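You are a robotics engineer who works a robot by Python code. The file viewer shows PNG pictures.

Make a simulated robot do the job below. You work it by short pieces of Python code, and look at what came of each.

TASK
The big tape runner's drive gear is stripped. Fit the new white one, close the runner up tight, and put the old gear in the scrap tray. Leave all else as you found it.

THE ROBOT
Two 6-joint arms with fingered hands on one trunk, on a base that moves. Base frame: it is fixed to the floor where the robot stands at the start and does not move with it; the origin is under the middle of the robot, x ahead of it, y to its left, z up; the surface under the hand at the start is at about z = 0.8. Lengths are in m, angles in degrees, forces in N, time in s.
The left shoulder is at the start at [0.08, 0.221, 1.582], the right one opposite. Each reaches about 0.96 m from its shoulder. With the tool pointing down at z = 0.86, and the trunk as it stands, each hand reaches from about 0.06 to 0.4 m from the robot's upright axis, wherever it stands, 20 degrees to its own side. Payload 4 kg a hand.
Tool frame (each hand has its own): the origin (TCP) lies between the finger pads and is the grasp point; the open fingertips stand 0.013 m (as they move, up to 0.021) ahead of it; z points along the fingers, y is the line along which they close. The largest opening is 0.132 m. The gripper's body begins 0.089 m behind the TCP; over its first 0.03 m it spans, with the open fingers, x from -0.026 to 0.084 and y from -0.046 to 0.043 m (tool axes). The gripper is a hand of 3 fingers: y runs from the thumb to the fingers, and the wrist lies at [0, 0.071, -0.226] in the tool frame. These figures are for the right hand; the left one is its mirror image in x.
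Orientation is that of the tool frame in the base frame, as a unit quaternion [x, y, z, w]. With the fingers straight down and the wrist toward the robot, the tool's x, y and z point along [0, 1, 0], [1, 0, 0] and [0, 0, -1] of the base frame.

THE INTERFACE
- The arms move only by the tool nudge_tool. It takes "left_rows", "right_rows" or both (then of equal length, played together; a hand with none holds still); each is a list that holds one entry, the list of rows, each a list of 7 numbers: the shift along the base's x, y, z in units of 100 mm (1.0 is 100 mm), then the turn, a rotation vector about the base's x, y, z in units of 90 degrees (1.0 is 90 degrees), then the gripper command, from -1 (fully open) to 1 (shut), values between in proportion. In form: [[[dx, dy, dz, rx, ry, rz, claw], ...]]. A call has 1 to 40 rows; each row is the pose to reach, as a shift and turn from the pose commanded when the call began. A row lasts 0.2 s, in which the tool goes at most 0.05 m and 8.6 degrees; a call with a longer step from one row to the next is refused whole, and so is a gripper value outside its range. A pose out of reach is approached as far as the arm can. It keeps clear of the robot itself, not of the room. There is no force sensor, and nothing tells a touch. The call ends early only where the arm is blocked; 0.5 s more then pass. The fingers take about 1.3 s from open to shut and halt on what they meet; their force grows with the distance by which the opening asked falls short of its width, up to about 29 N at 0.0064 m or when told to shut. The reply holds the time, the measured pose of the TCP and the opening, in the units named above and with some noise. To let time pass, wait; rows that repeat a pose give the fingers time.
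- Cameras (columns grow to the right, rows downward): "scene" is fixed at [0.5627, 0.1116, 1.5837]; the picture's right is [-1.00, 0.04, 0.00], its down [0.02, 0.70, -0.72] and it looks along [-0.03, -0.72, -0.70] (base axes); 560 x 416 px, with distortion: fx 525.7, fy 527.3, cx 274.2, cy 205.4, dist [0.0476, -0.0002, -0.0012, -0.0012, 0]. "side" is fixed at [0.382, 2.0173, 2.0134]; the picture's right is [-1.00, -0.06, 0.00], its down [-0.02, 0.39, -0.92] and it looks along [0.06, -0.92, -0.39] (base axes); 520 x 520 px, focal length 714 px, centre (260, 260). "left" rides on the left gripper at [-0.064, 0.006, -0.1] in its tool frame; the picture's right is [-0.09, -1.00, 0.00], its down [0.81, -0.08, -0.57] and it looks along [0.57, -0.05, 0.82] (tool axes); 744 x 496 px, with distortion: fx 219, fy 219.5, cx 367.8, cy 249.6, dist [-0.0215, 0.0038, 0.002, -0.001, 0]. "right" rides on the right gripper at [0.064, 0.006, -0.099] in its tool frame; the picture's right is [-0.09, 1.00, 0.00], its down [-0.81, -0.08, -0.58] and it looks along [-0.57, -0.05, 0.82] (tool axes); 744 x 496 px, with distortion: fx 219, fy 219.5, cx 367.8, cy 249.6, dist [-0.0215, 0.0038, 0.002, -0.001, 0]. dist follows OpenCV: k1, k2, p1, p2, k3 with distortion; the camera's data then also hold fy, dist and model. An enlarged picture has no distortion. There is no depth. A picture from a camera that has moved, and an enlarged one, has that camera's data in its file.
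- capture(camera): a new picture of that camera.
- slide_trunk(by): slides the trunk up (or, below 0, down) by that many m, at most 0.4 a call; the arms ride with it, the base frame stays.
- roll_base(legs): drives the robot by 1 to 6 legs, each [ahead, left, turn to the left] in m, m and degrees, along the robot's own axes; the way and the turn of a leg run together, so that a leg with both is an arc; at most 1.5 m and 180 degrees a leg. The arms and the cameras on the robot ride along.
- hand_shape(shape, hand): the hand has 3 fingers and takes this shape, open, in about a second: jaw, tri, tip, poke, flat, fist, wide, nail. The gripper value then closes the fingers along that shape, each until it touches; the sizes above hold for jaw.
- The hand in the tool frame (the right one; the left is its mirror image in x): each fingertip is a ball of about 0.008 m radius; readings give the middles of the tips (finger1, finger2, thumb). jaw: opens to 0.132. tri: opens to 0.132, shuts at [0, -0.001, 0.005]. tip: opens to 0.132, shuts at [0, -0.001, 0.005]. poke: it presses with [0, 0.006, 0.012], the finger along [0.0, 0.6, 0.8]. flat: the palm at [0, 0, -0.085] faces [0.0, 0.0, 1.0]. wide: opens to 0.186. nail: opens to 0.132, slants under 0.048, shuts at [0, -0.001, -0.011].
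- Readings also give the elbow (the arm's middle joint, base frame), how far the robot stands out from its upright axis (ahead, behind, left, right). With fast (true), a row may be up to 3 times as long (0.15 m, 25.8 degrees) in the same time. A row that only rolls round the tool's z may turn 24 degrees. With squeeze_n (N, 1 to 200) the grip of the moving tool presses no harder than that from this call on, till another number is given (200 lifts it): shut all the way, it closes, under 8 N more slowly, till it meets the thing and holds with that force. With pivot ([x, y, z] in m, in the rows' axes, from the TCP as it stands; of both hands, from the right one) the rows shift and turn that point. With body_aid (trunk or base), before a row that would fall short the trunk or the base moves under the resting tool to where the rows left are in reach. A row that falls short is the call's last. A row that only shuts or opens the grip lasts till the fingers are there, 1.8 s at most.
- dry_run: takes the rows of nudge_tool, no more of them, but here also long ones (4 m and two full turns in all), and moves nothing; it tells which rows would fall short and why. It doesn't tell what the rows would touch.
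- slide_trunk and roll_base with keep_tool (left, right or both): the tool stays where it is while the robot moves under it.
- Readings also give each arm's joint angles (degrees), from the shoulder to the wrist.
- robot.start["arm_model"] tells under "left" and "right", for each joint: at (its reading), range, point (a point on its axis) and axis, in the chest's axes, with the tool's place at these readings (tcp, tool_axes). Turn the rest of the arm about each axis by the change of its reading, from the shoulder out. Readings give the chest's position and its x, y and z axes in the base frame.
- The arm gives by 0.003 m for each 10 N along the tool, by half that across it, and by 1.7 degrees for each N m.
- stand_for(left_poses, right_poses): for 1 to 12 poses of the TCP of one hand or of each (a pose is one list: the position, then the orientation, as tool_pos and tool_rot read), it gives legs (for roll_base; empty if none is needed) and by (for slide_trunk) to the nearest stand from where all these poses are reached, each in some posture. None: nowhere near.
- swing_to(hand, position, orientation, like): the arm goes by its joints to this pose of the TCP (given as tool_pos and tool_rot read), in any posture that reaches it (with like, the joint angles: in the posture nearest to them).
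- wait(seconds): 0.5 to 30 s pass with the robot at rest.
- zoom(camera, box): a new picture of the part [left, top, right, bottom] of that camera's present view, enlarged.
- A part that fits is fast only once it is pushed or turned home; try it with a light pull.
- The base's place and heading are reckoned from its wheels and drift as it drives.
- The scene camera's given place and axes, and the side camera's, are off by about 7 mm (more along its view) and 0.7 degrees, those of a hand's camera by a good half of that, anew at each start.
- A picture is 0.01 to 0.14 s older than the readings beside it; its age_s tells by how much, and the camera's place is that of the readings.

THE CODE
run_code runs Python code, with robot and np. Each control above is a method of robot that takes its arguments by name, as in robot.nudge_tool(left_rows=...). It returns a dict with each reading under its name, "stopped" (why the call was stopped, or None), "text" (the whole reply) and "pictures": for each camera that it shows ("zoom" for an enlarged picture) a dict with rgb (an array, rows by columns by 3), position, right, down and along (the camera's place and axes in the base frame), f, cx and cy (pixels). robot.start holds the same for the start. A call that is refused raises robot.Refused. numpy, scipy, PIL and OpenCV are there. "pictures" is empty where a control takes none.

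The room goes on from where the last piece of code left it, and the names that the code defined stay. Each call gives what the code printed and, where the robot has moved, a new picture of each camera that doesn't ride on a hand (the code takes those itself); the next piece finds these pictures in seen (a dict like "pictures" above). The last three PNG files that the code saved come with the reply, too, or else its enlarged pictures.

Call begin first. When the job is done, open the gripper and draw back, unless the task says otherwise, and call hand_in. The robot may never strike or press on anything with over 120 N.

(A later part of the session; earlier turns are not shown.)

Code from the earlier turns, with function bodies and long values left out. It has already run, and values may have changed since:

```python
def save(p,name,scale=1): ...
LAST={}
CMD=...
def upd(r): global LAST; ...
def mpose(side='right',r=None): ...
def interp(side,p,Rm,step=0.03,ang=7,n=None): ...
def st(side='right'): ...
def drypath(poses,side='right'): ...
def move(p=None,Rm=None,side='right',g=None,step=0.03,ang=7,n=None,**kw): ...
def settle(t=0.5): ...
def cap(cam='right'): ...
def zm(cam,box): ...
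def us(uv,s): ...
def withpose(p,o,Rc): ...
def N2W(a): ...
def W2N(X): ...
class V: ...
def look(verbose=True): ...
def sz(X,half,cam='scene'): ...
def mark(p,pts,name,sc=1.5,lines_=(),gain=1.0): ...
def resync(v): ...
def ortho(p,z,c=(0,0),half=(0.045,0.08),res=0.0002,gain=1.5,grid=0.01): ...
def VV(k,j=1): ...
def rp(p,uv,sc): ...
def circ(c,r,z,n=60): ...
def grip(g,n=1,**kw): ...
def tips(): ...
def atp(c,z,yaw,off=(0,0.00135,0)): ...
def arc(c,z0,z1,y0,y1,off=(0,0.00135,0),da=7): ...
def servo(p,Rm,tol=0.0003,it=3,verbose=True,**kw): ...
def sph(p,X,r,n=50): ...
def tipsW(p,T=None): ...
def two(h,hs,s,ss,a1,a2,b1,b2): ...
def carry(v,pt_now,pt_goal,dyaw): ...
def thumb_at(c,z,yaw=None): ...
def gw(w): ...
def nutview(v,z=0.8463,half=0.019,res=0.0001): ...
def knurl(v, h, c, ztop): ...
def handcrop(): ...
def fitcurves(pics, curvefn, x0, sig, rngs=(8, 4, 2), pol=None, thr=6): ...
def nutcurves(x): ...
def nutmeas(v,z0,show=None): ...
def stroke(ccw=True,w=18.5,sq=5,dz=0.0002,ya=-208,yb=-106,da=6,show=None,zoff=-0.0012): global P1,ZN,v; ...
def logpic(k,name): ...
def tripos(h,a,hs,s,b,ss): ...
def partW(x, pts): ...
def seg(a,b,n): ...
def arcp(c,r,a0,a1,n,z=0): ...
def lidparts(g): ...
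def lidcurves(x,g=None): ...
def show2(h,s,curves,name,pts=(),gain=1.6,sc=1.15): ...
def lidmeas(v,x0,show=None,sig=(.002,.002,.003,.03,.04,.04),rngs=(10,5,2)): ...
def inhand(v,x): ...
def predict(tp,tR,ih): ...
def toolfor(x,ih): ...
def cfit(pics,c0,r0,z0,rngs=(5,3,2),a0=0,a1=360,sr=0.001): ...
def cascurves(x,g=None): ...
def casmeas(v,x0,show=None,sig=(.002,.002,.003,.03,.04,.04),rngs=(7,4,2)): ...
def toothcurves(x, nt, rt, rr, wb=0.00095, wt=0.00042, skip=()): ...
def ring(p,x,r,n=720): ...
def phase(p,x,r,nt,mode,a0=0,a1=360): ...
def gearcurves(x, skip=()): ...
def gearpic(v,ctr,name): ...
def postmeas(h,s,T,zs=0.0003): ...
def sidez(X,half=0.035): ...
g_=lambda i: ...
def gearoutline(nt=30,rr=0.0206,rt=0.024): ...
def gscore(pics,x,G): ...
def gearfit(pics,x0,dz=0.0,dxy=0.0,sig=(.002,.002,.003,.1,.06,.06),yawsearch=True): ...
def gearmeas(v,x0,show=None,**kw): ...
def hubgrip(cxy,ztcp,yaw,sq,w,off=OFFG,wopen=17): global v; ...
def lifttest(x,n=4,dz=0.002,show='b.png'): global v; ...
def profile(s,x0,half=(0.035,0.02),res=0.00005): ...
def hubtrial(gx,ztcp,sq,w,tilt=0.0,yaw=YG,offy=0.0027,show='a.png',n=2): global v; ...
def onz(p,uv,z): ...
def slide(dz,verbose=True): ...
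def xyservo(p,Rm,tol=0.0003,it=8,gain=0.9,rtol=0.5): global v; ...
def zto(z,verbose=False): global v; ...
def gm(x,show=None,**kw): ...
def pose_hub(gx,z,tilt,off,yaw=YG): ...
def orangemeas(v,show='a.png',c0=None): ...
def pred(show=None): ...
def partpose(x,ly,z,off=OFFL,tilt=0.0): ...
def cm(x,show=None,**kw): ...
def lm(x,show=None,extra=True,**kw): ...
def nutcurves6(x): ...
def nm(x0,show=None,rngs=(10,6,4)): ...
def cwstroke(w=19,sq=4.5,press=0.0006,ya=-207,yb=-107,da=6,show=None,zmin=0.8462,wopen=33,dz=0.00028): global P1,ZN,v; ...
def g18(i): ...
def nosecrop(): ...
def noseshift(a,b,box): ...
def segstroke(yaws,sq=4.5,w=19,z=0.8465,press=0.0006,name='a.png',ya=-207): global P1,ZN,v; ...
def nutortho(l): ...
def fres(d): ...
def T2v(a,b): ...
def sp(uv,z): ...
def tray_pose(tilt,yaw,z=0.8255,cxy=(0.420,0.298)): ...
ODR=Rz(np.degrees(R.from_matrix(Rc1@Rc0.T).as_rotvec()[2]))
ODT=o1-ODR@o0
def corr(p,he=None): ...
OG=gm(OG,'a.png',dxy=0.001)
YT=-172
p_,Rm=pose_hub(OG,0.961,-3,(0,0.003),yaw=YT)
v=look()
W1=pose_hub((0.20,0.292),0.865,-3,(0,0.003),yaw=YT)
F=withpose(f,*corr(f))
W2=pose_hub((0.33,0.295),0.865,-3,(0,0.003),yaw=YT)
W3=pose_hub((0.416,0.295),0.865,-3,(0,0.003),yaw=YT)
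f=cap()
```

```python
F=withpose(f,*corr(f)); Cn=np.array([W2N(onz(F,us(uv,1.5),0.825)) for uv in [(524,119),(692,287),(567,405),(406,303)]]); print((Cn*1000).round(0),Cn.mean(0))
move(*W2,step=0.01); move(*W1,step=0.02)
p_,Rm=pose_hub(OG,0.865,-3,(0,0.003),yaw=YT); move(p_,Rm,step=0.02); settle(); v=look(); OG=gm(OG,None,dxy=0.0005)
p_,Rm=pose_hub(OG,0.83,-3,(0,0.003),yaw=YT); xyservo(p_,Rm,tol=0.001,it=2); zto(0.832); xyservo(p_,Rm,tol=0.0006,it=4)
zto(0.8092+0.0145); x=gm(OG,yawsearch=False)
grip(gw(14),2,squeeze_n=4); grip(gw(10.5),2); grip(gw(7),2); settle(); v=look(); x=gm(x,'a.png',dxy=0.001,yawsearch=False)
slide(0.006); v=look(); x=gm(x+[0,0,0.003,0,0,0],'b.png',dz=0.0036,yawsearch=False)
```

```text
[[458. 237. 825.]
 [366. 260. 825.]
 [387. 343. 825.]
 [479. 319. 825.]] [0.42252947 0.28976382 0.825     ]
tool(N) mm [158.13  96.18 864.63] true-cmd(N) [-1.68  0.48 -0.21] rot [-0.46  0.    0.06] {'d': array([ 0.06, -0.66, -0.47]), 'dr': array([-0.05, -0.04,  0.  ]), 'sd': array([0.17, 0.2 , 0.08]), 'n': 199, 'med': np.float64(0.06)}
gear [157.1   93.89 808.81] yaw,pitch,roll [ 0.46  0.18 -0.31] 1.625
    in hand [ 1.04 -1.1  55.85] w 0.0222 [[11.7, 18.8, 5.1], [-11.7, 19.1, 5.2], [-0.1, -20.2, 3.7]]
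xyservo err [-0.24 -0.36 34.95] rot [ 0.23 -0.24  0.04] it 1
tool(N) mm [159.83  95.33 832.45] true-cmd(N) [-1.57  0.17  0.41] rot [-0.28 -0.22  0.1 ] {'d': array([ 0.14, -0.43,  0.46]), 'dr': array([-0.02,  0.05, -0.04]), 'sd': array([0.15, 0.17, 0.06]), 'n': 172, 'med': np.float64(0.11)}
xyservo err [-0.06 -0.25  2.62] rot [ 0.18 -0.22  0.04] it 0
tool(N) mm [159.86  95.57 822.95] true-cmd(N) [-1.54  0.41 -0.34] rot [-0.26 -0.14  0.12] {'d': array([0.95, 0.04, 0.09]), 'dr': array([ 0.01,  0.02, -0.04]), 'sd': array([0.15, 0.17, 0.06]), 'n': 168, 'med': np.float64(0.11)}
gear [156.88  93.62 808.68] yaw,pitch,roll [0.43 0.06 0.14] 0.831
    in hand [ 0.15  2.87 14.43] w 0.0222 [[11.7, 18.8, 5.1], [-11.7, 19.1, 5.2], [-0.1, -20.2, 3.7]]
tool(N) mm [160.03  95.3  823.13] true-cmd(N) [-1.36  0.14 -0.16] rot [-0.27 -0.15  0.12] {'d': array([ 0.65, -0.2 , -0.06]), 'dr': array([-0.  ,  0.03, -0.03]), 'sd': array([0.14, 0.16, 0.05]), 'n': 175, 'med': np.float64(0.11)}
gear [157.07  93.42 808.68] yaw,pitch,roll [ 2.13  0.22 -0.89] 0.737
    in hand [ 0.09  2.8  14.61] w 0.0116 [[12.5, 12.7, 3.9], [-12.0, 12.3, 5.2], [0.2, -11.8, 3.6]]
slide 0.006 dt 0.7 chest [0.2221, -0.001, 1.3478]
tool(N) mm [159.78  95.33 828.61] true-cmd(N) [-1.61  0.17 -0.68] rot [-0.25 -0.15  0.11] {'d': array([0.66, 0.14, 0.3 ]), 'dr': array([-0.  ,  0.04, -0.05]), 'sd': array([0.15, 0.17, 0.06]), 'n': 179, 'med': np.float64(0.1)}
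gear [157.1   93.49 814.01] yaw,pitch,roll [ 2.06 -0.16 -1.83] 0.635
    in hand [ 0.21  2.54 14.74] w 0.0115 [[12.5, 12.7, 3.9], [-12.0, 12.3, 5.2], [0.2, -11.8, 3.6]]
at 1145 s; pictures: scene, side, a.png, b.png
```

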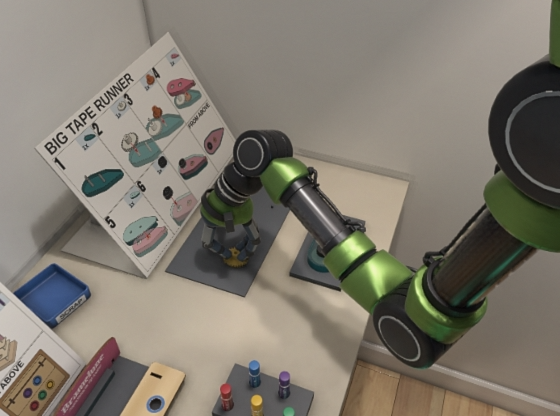

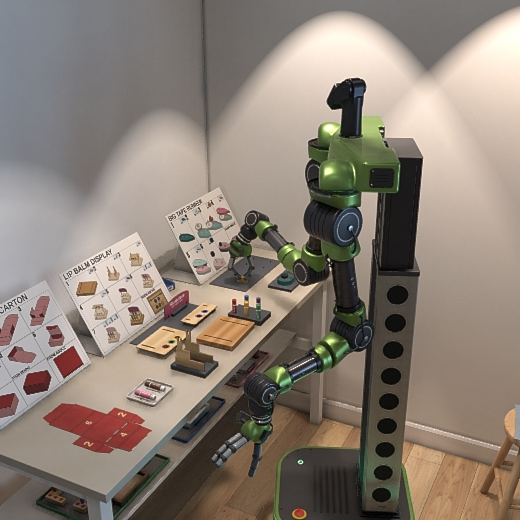

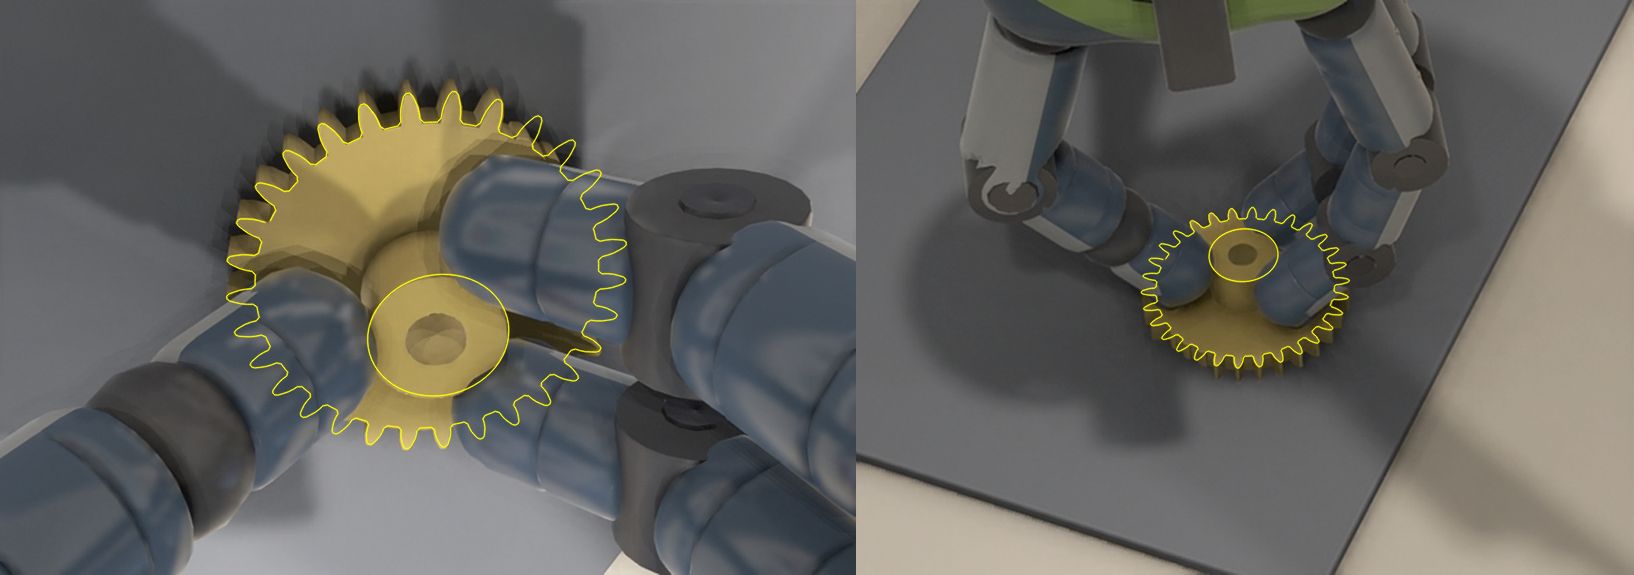

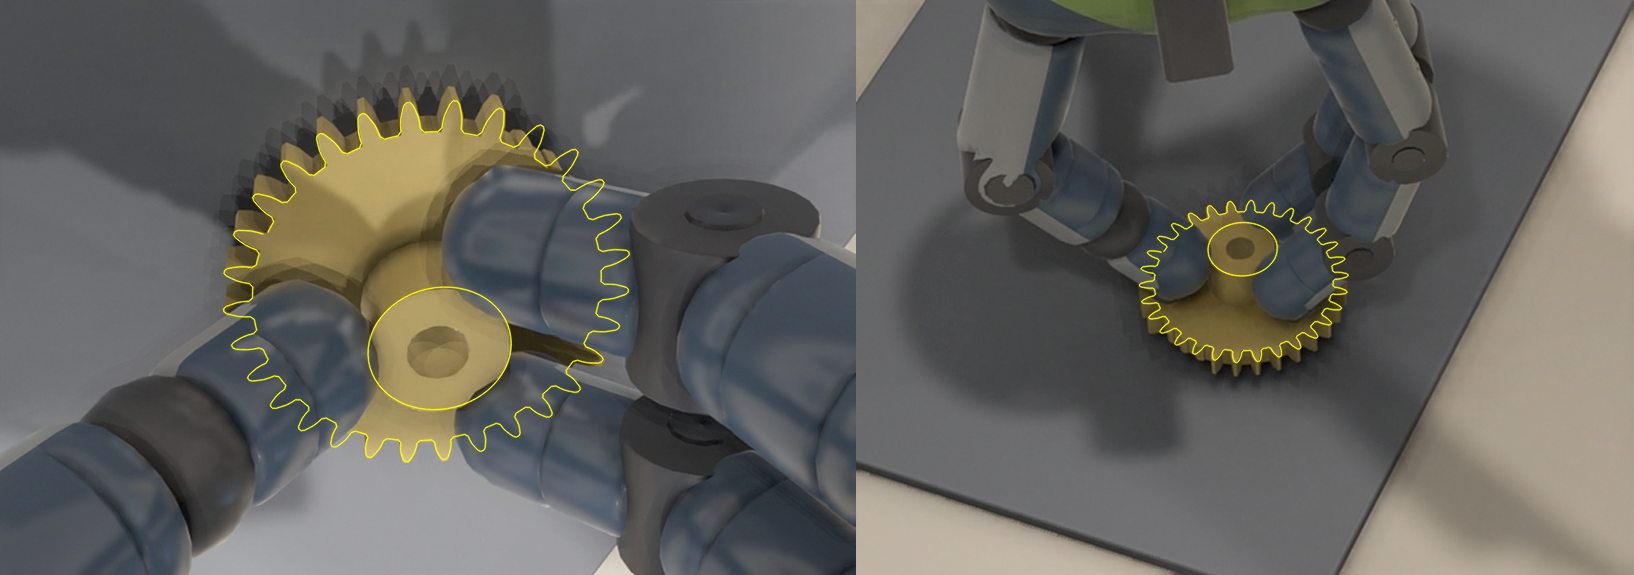

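```python
slide(0.865-v.tp[2]); settle(); v=look(); resync(v); tips()
W2=pose_hub((0.33,0.293),0.865,-3,(0,0.003),yaw=YT); W3=pose_hub((0.422,0.292),0.865,-3,(0,0.003),yaw=YT)
move(*W1,step=0.010); tips(); move(*W2,step=0.010); tips(); move(*W3,step=0.007); settle(); st(); tips()
f=cap(); save(f,'a.png',1.5); save(zm('scene',[0,220,130,350]),'b.png',2)
mp,mR=mpose('right'); print((W2N(ODR@(mp+mR@[0,0.003,0.015])+ODT)*1000).round(1))
```

```text
slide 0.03638632077306869 dt 1.2 chest [0.2231, -0.0017, 1.381]
tool(N) mm [159.98  95.45 865.27] true-cmd(N) [-1.41  0.29 -0.4 ] rot [-0.25 -0.22  0.09] {'d': array([ 0.85,  0.08, -0.73]), 'dr': array([-0.02, -0.05, -0.02]), 'sd': array([0.17, 0.19, 0.08]), 'n': 202, 'med': np.float64(0.07)}
w 0.0115 [[12.5, 12.7, 3.9], [-12.0, 12.3, 5.2], [0.2, -11.8, 3.6]]
w 0.0112 [[12.9, 11.9, 5.1], [-12.0, 12.3, 5.2], [0.0, -12.3, 3.1]]
w 0.0099 [[12.9, 11.9, 5.1], [-12.0, 12.3, 5.2], [0.1, -12.5, 2.8]]
right meas [ 0.937  -0.4605  0.8646] err mm [-2.8 -0.6 -0.2] rot err [ 0.05 -0.07 -0.05] w 0.0101 q [22.9, 43.5, 0.0, 46.1, 21.5, -58.6, 142.7] chest [0.2232, -0.0018, 1.382] t 1158.5
w 0.0101 [[12.9, 11.9, 5.1], [-12.0, 12.3, 5.2], [0.1, -12.5, 2.8]]
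[420.4 291.3 849.8]
at 1158 s; pictures: scene, side, a.png, b.png
```

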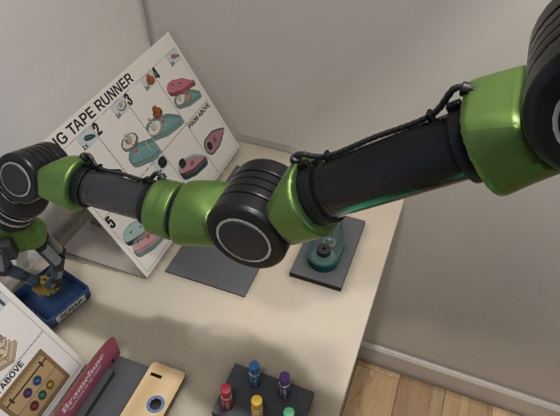

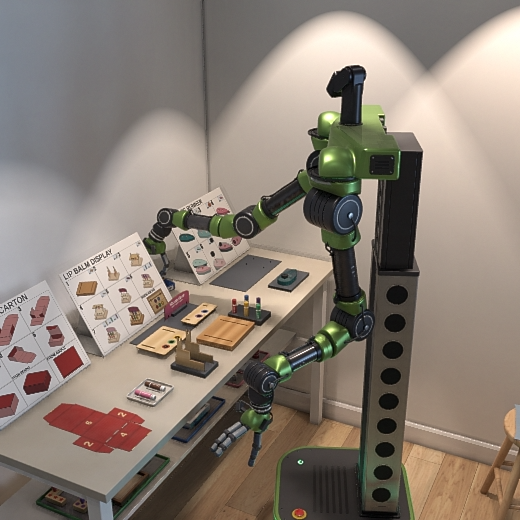

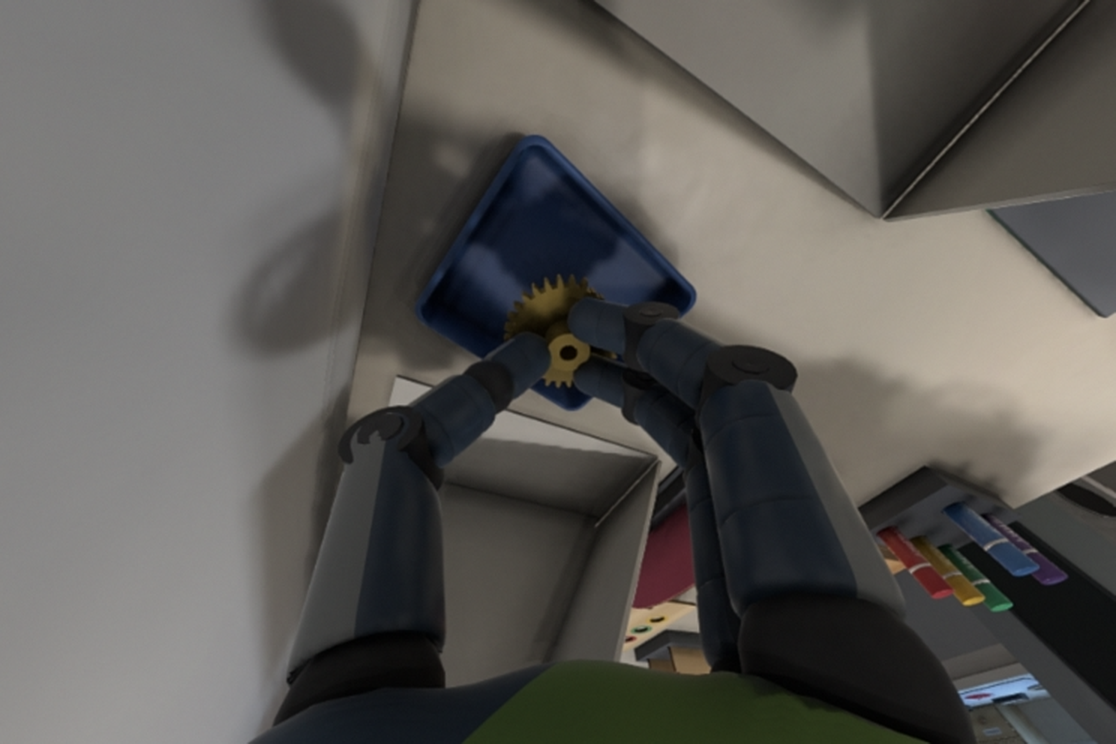

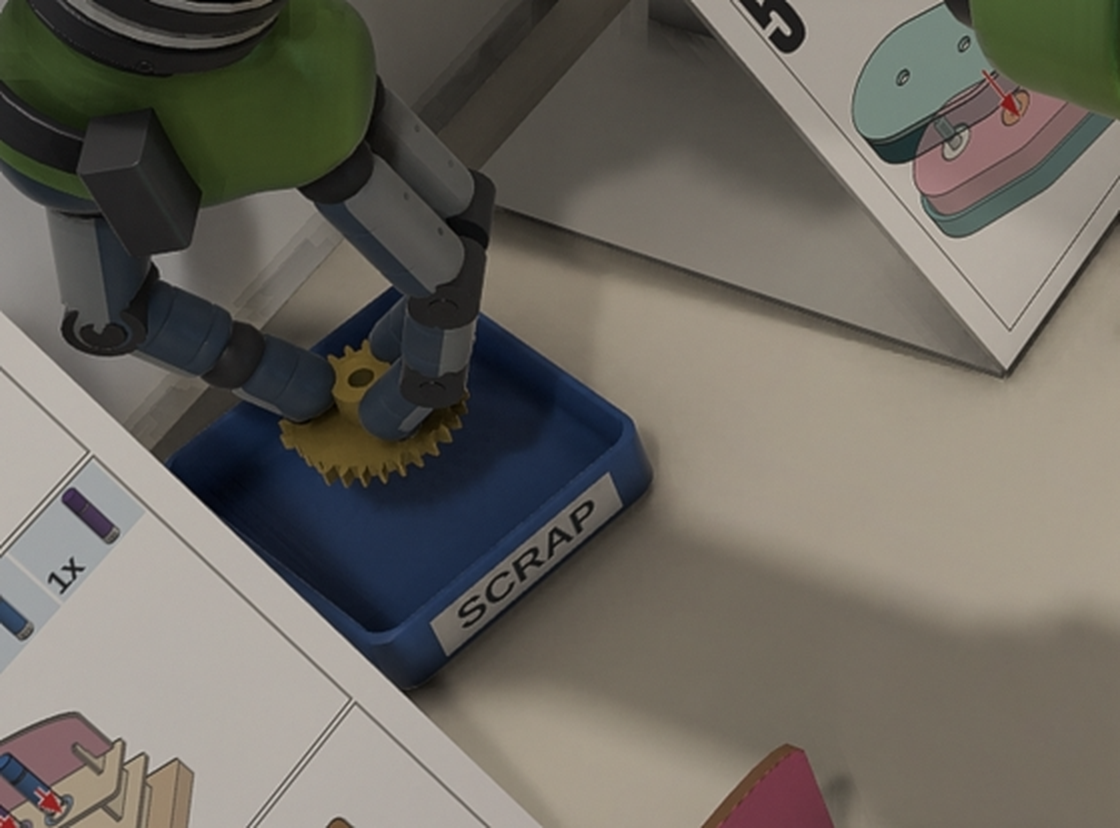

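```python
slide(-0.025); st(); slide(-0.0145); st(); tips()
f=cap(); save(f,'a.png',1.5); save(zm('scene',[0,220,130,350]),'b.png',2)
mp,mR=mpose('right'); print((W2N(ODR@(mp+mR@[0,0.003,0.015])+ODT)*1000).round(1))
```

```text
slide -0.025 dt 1.1 chest [0.2233, -0.0011, 1.3604]
right meas [ 0.9356 -0.4597  0.8405] err mm [-4.2  0.2  0.7] rot err [ 0.05 -0.07 -0.05] w 0.01 q [22.9, 43.6, 0.0, 45.4, 21.7, -57.9, 142.4] chest [0.2233, -0.0011, 1.3604] t 1159.6
slide -0.0145 dt 0.7 chest [0.2237, 0.0002, 1.3461]
right meas [ 0.938  -0.4606  0.8259] err mm [-1.8 -0.7  0.6] rot err [ 0.05 -0.07 -0.05] w 0.0088 q [22.9, 43.6, 0.0, 45.5, 21.6, -58.0, 142.5] chest [0.2237, 0.0002, 1.3461] t 1160.3
w 0.0088 [[12.9, 11.9, 5.1], [-12.3, 11.1, 5.5], [-1.0, -12.6, 4.2]]
[421.4 291.6 811.1]
at 1160 s; pictures: scene, side, a.png, b.png
```

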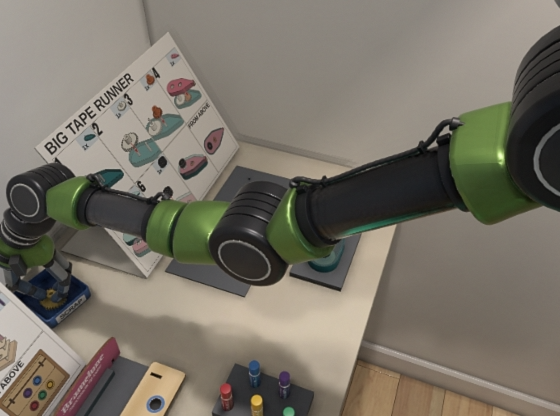

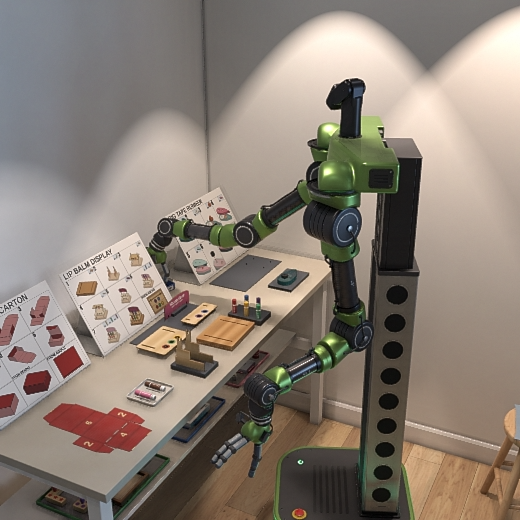

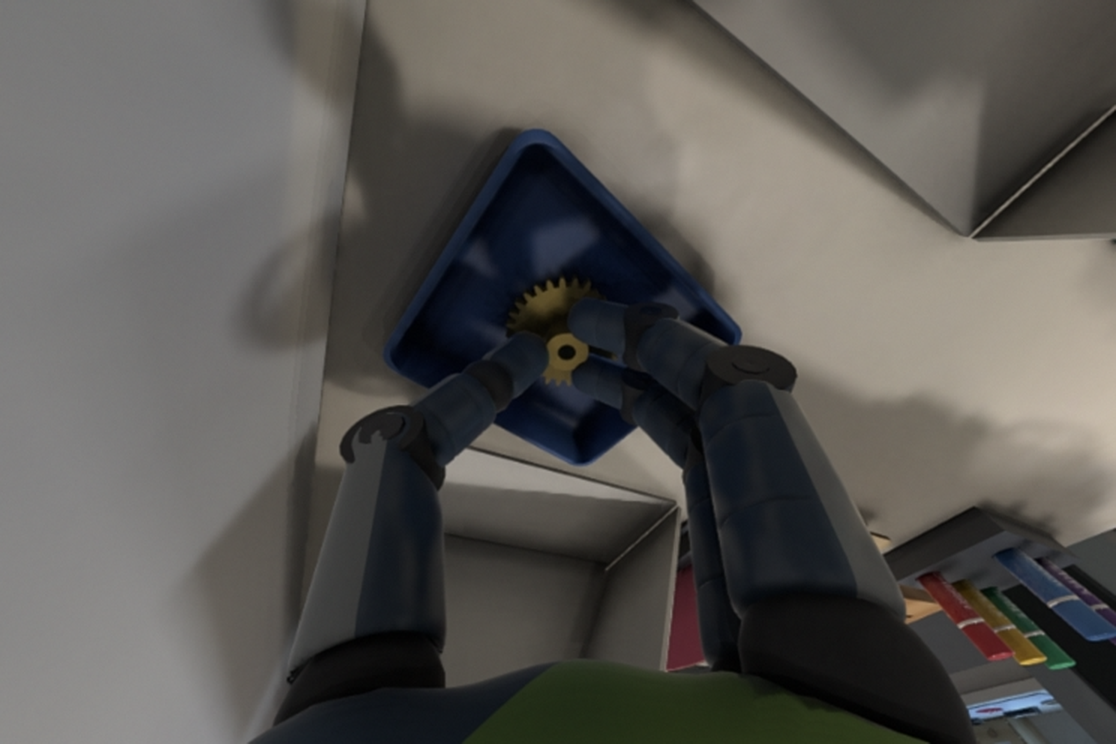

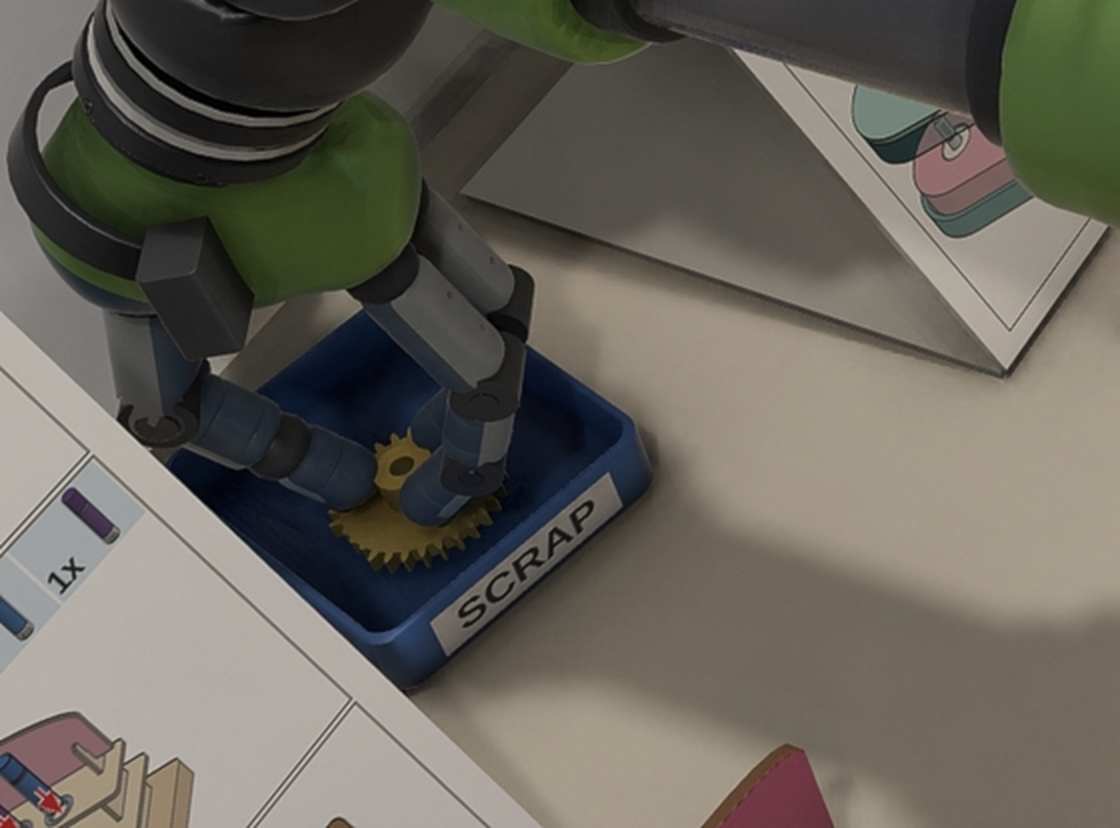

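```python
slide(-0.0012); grip(gw(18),3); settle(); tips(); slide(0.0407+0.005); settle()
f=cap(); save(f,'a.png',1.5)
up=np.array([0,0,0.005])
move(W2[0]+up,W2[1],step=0.01); move(W1[0]+up,W1[1],step=0.015); settle(); st()
save(zm('scene',[0,220,130,350]),'b.png',2)
```

```text
slide -0.0012 dt 1.0 chest [0.2233, 0.0003, 1.3463]
w 0.0177 [[11.7, 17.9, 4.7], [-11.9, 16.5, 4.6], [0.5, -18.2, 4.5]]
slide 0.0457 dt 1.2 chest [0.2242, -0.0015, 1.3877]
right meas [ 0.7331 -0.3729  0.8695] err mm [-2.6 -0.3 -0.3] rot err [ 0.12  0.01 -0.14] w 0.0183 q [22.9, 5.2, 0.0, 104.9, 18.6, -77.8, 150.3] chest [0.2216, -0.0014, 1.3863] t 1170.1
at 1170 s; pictures: scene, side, a.png, b.png
```

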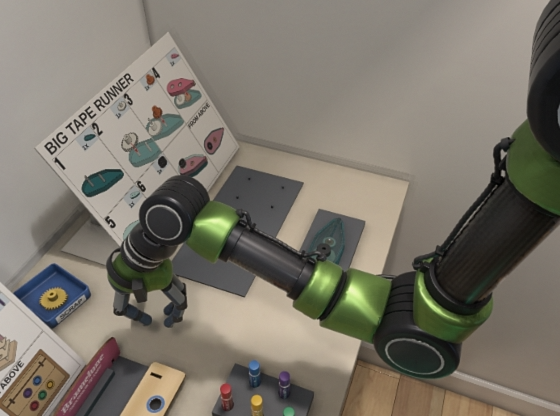

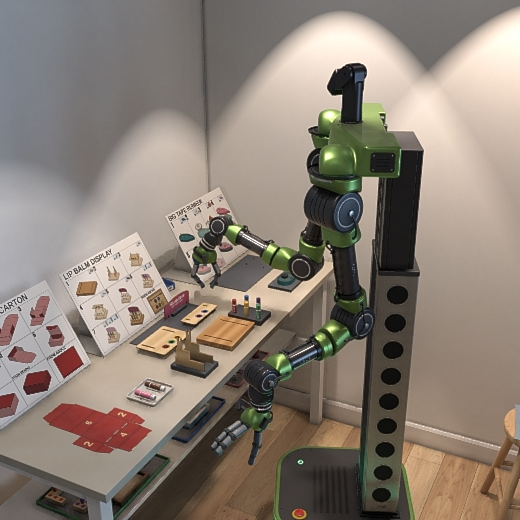

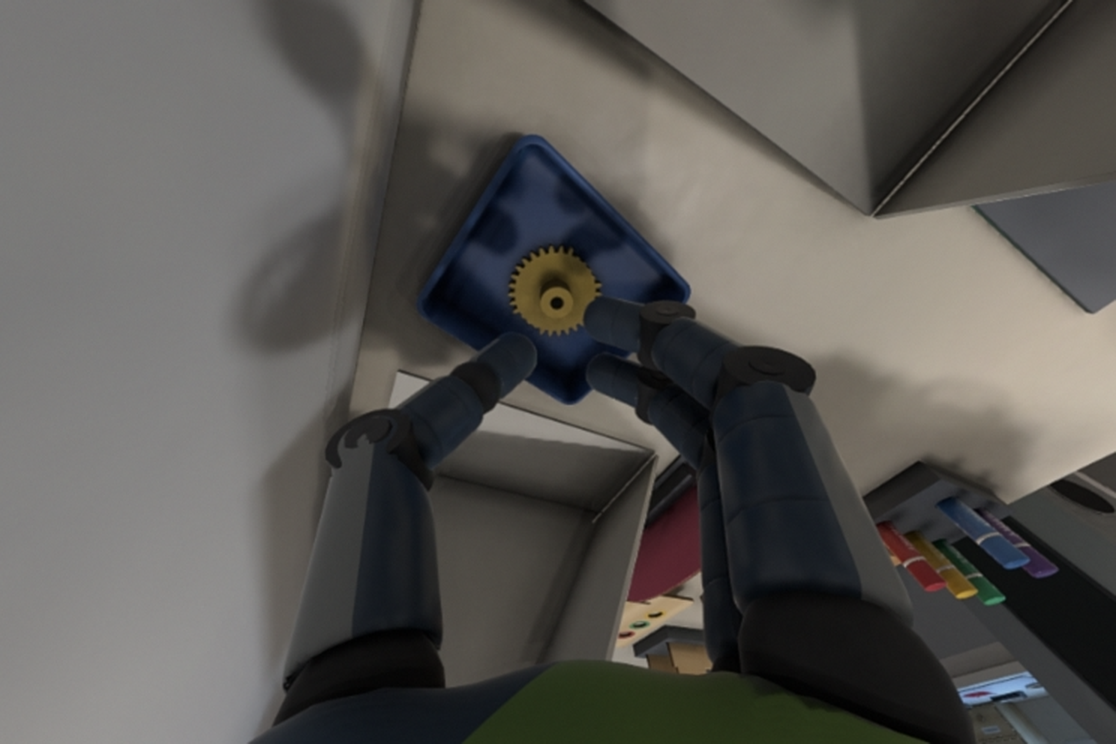

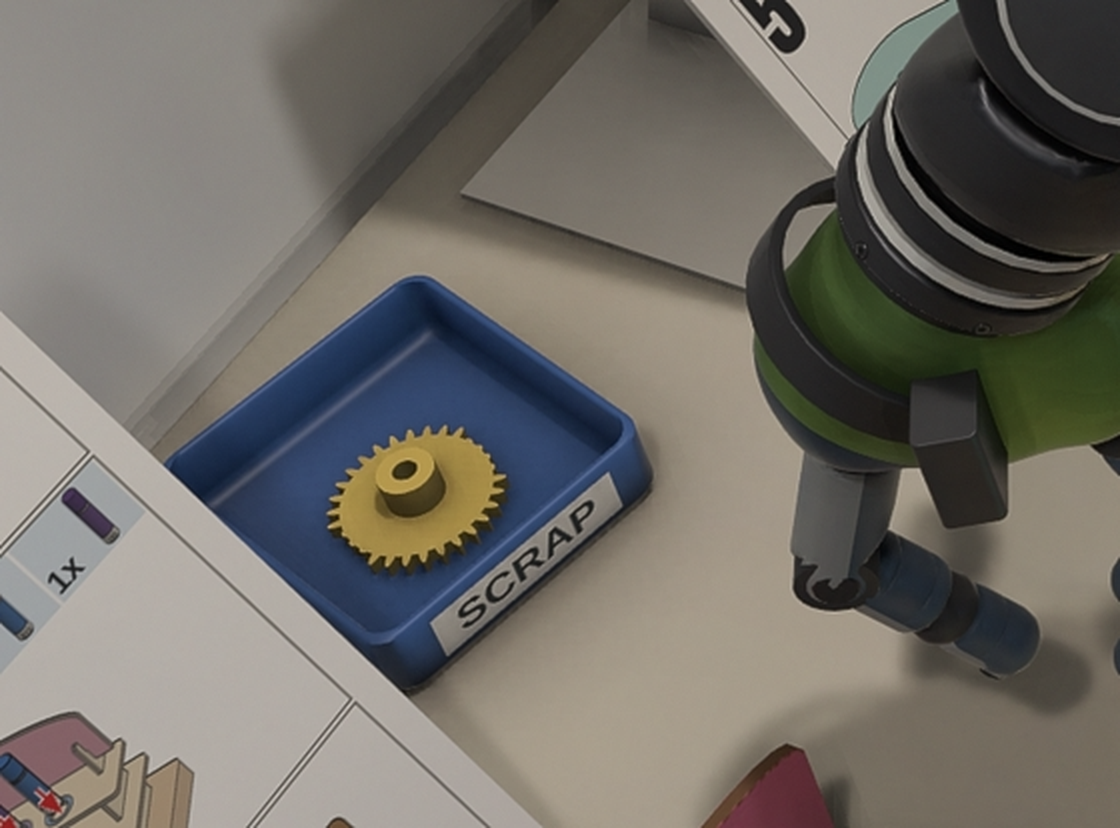

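```python
slide(0.185); grip(-1,3)
r=upd(robot.roll_base(legs=[[-0.22,0,0]])); print(r['stopped'],r['robot x, y, heading']); settle(2)
for s_ in ['left','right']:
    mp,mR=mpose(s_); CMD[s_]['p']=mp.copy(); CMD[s_]['R']=mR.copy()
st()
a0=robot.start['pictures']['scene']['rgb']; a1=cap('scene')['rgb']; b0=robot.start['pictures']['side']['rgb']; b1=cap('side')['rgb']
save(np.hstack([a0,a1]),'a.png',1.5); save(np.hstack([b0[150:,:360],b1[150:,:360]]),'b.png',2.3)
save(sz(N2W([0,0.005,0.825]),0.06),'c.png',2)
```

```text
slide 0.185 dt 2.9 chest [0.2235, -0.0007, 1.5733]
None [-0.0003, 0.0026, -0.1]
right meas [ 0.514  -0.3689  1.0548] err mm [0. 0. 0.] rot err [0. 0. 0.] w 0.131 q [22.9, 5.1, 0.0, 104.8, 18.7, -77.6, 150.2] chest [0.0042, 0.0014, 1.5734] t 1178.8
at 1179 s; pictures: scene, side, a.png, b.png, c.png
```

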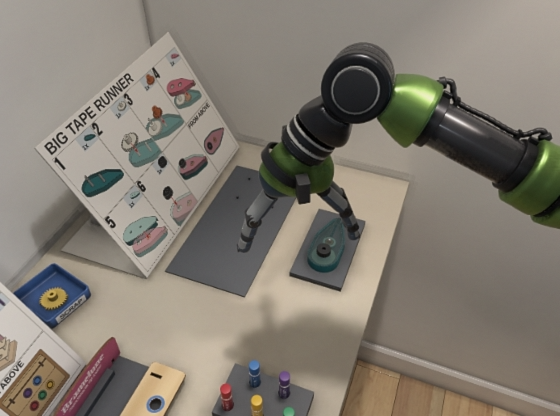

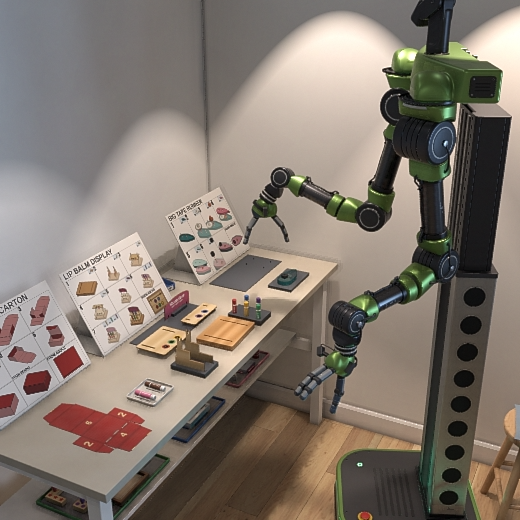

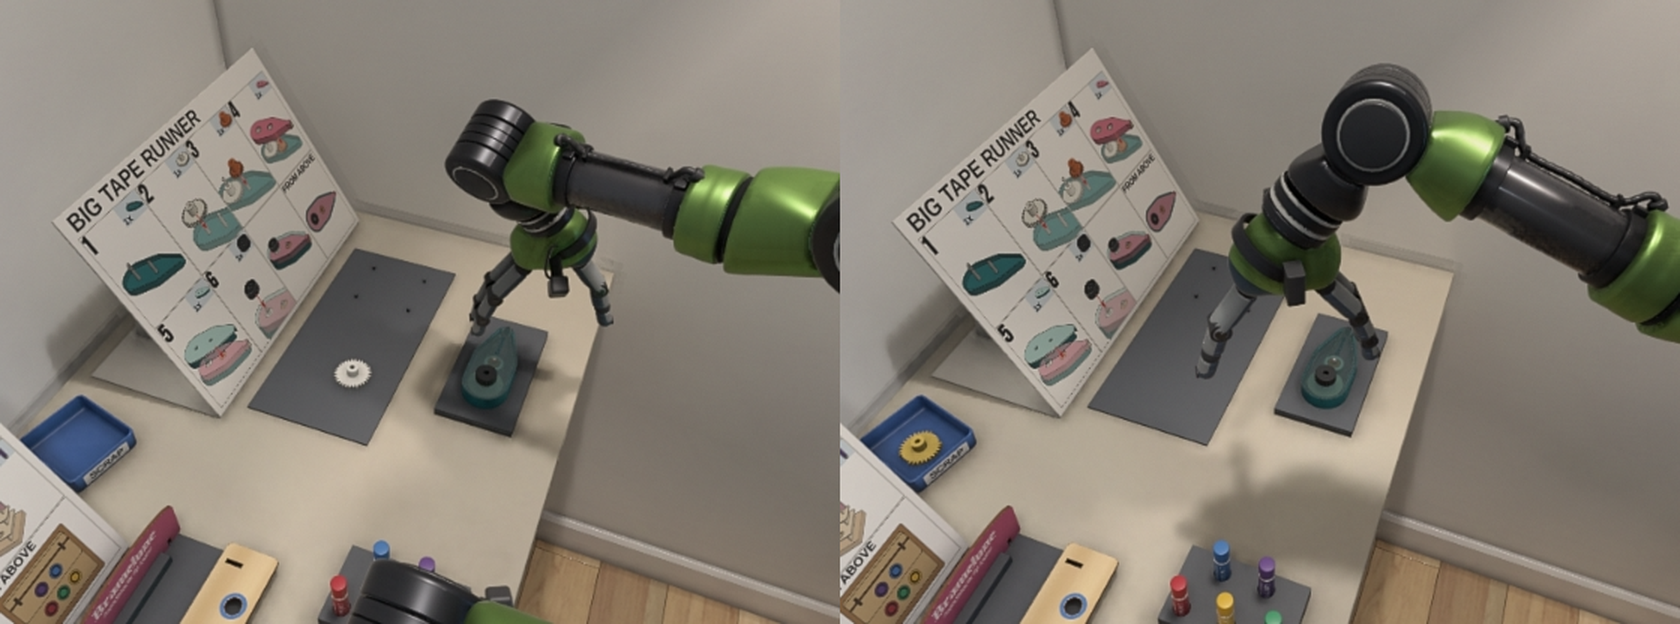

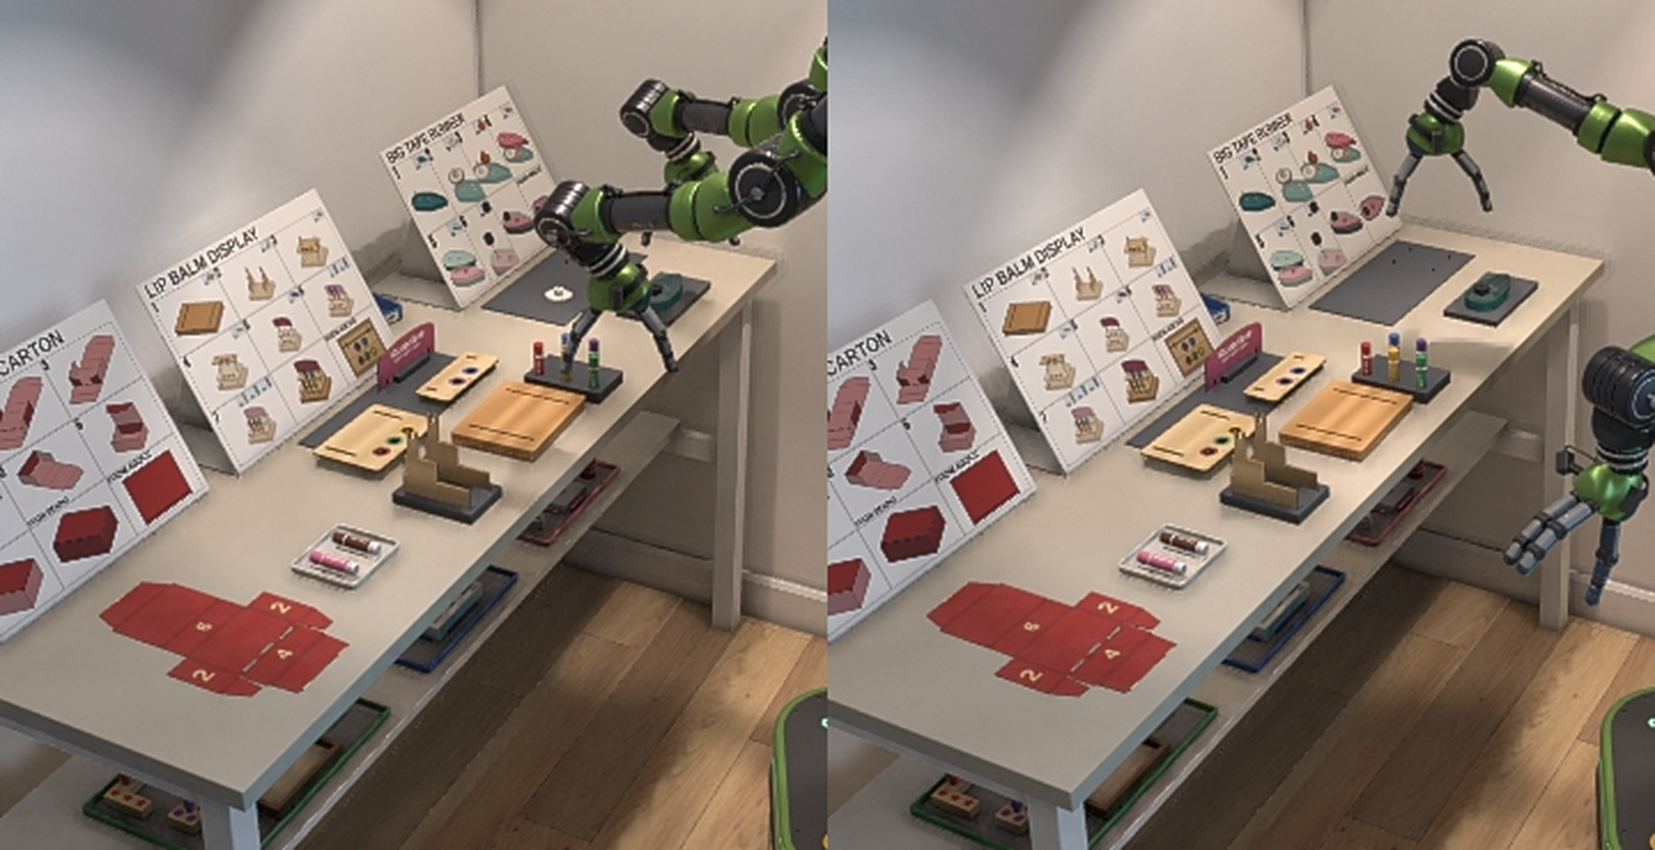

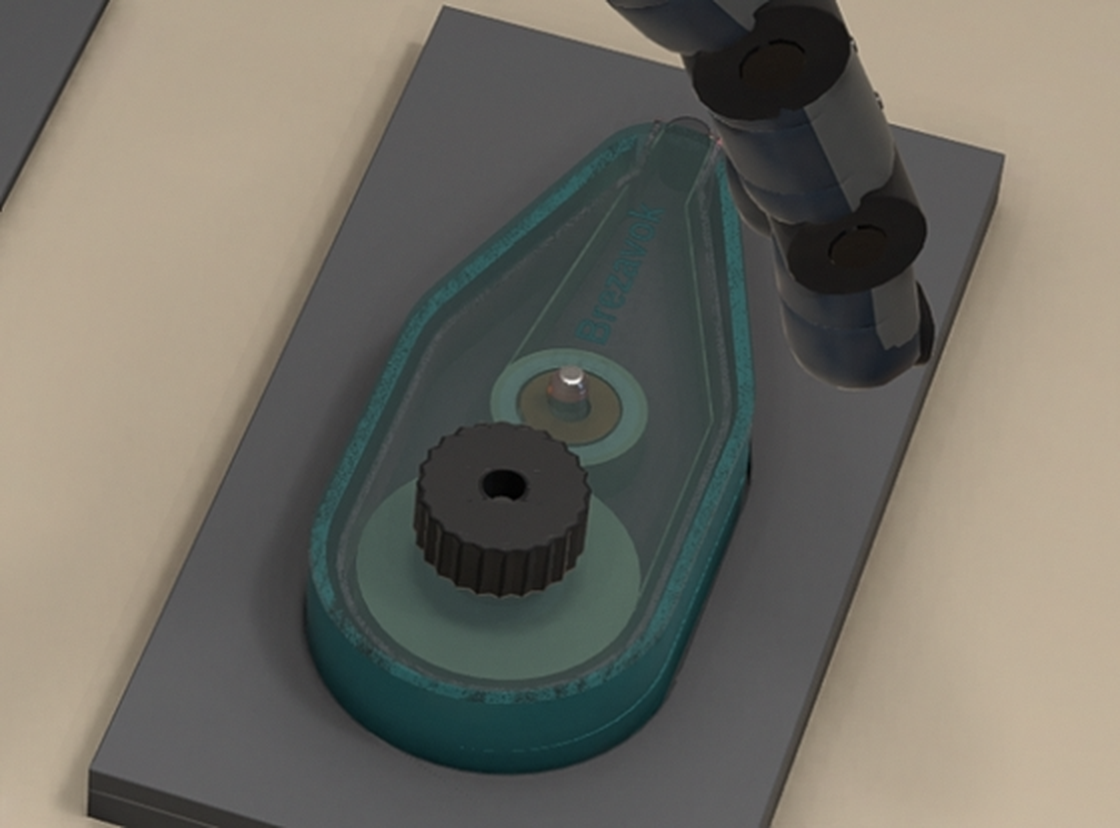

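Request:
hand_in()

```text
Handed in.
```

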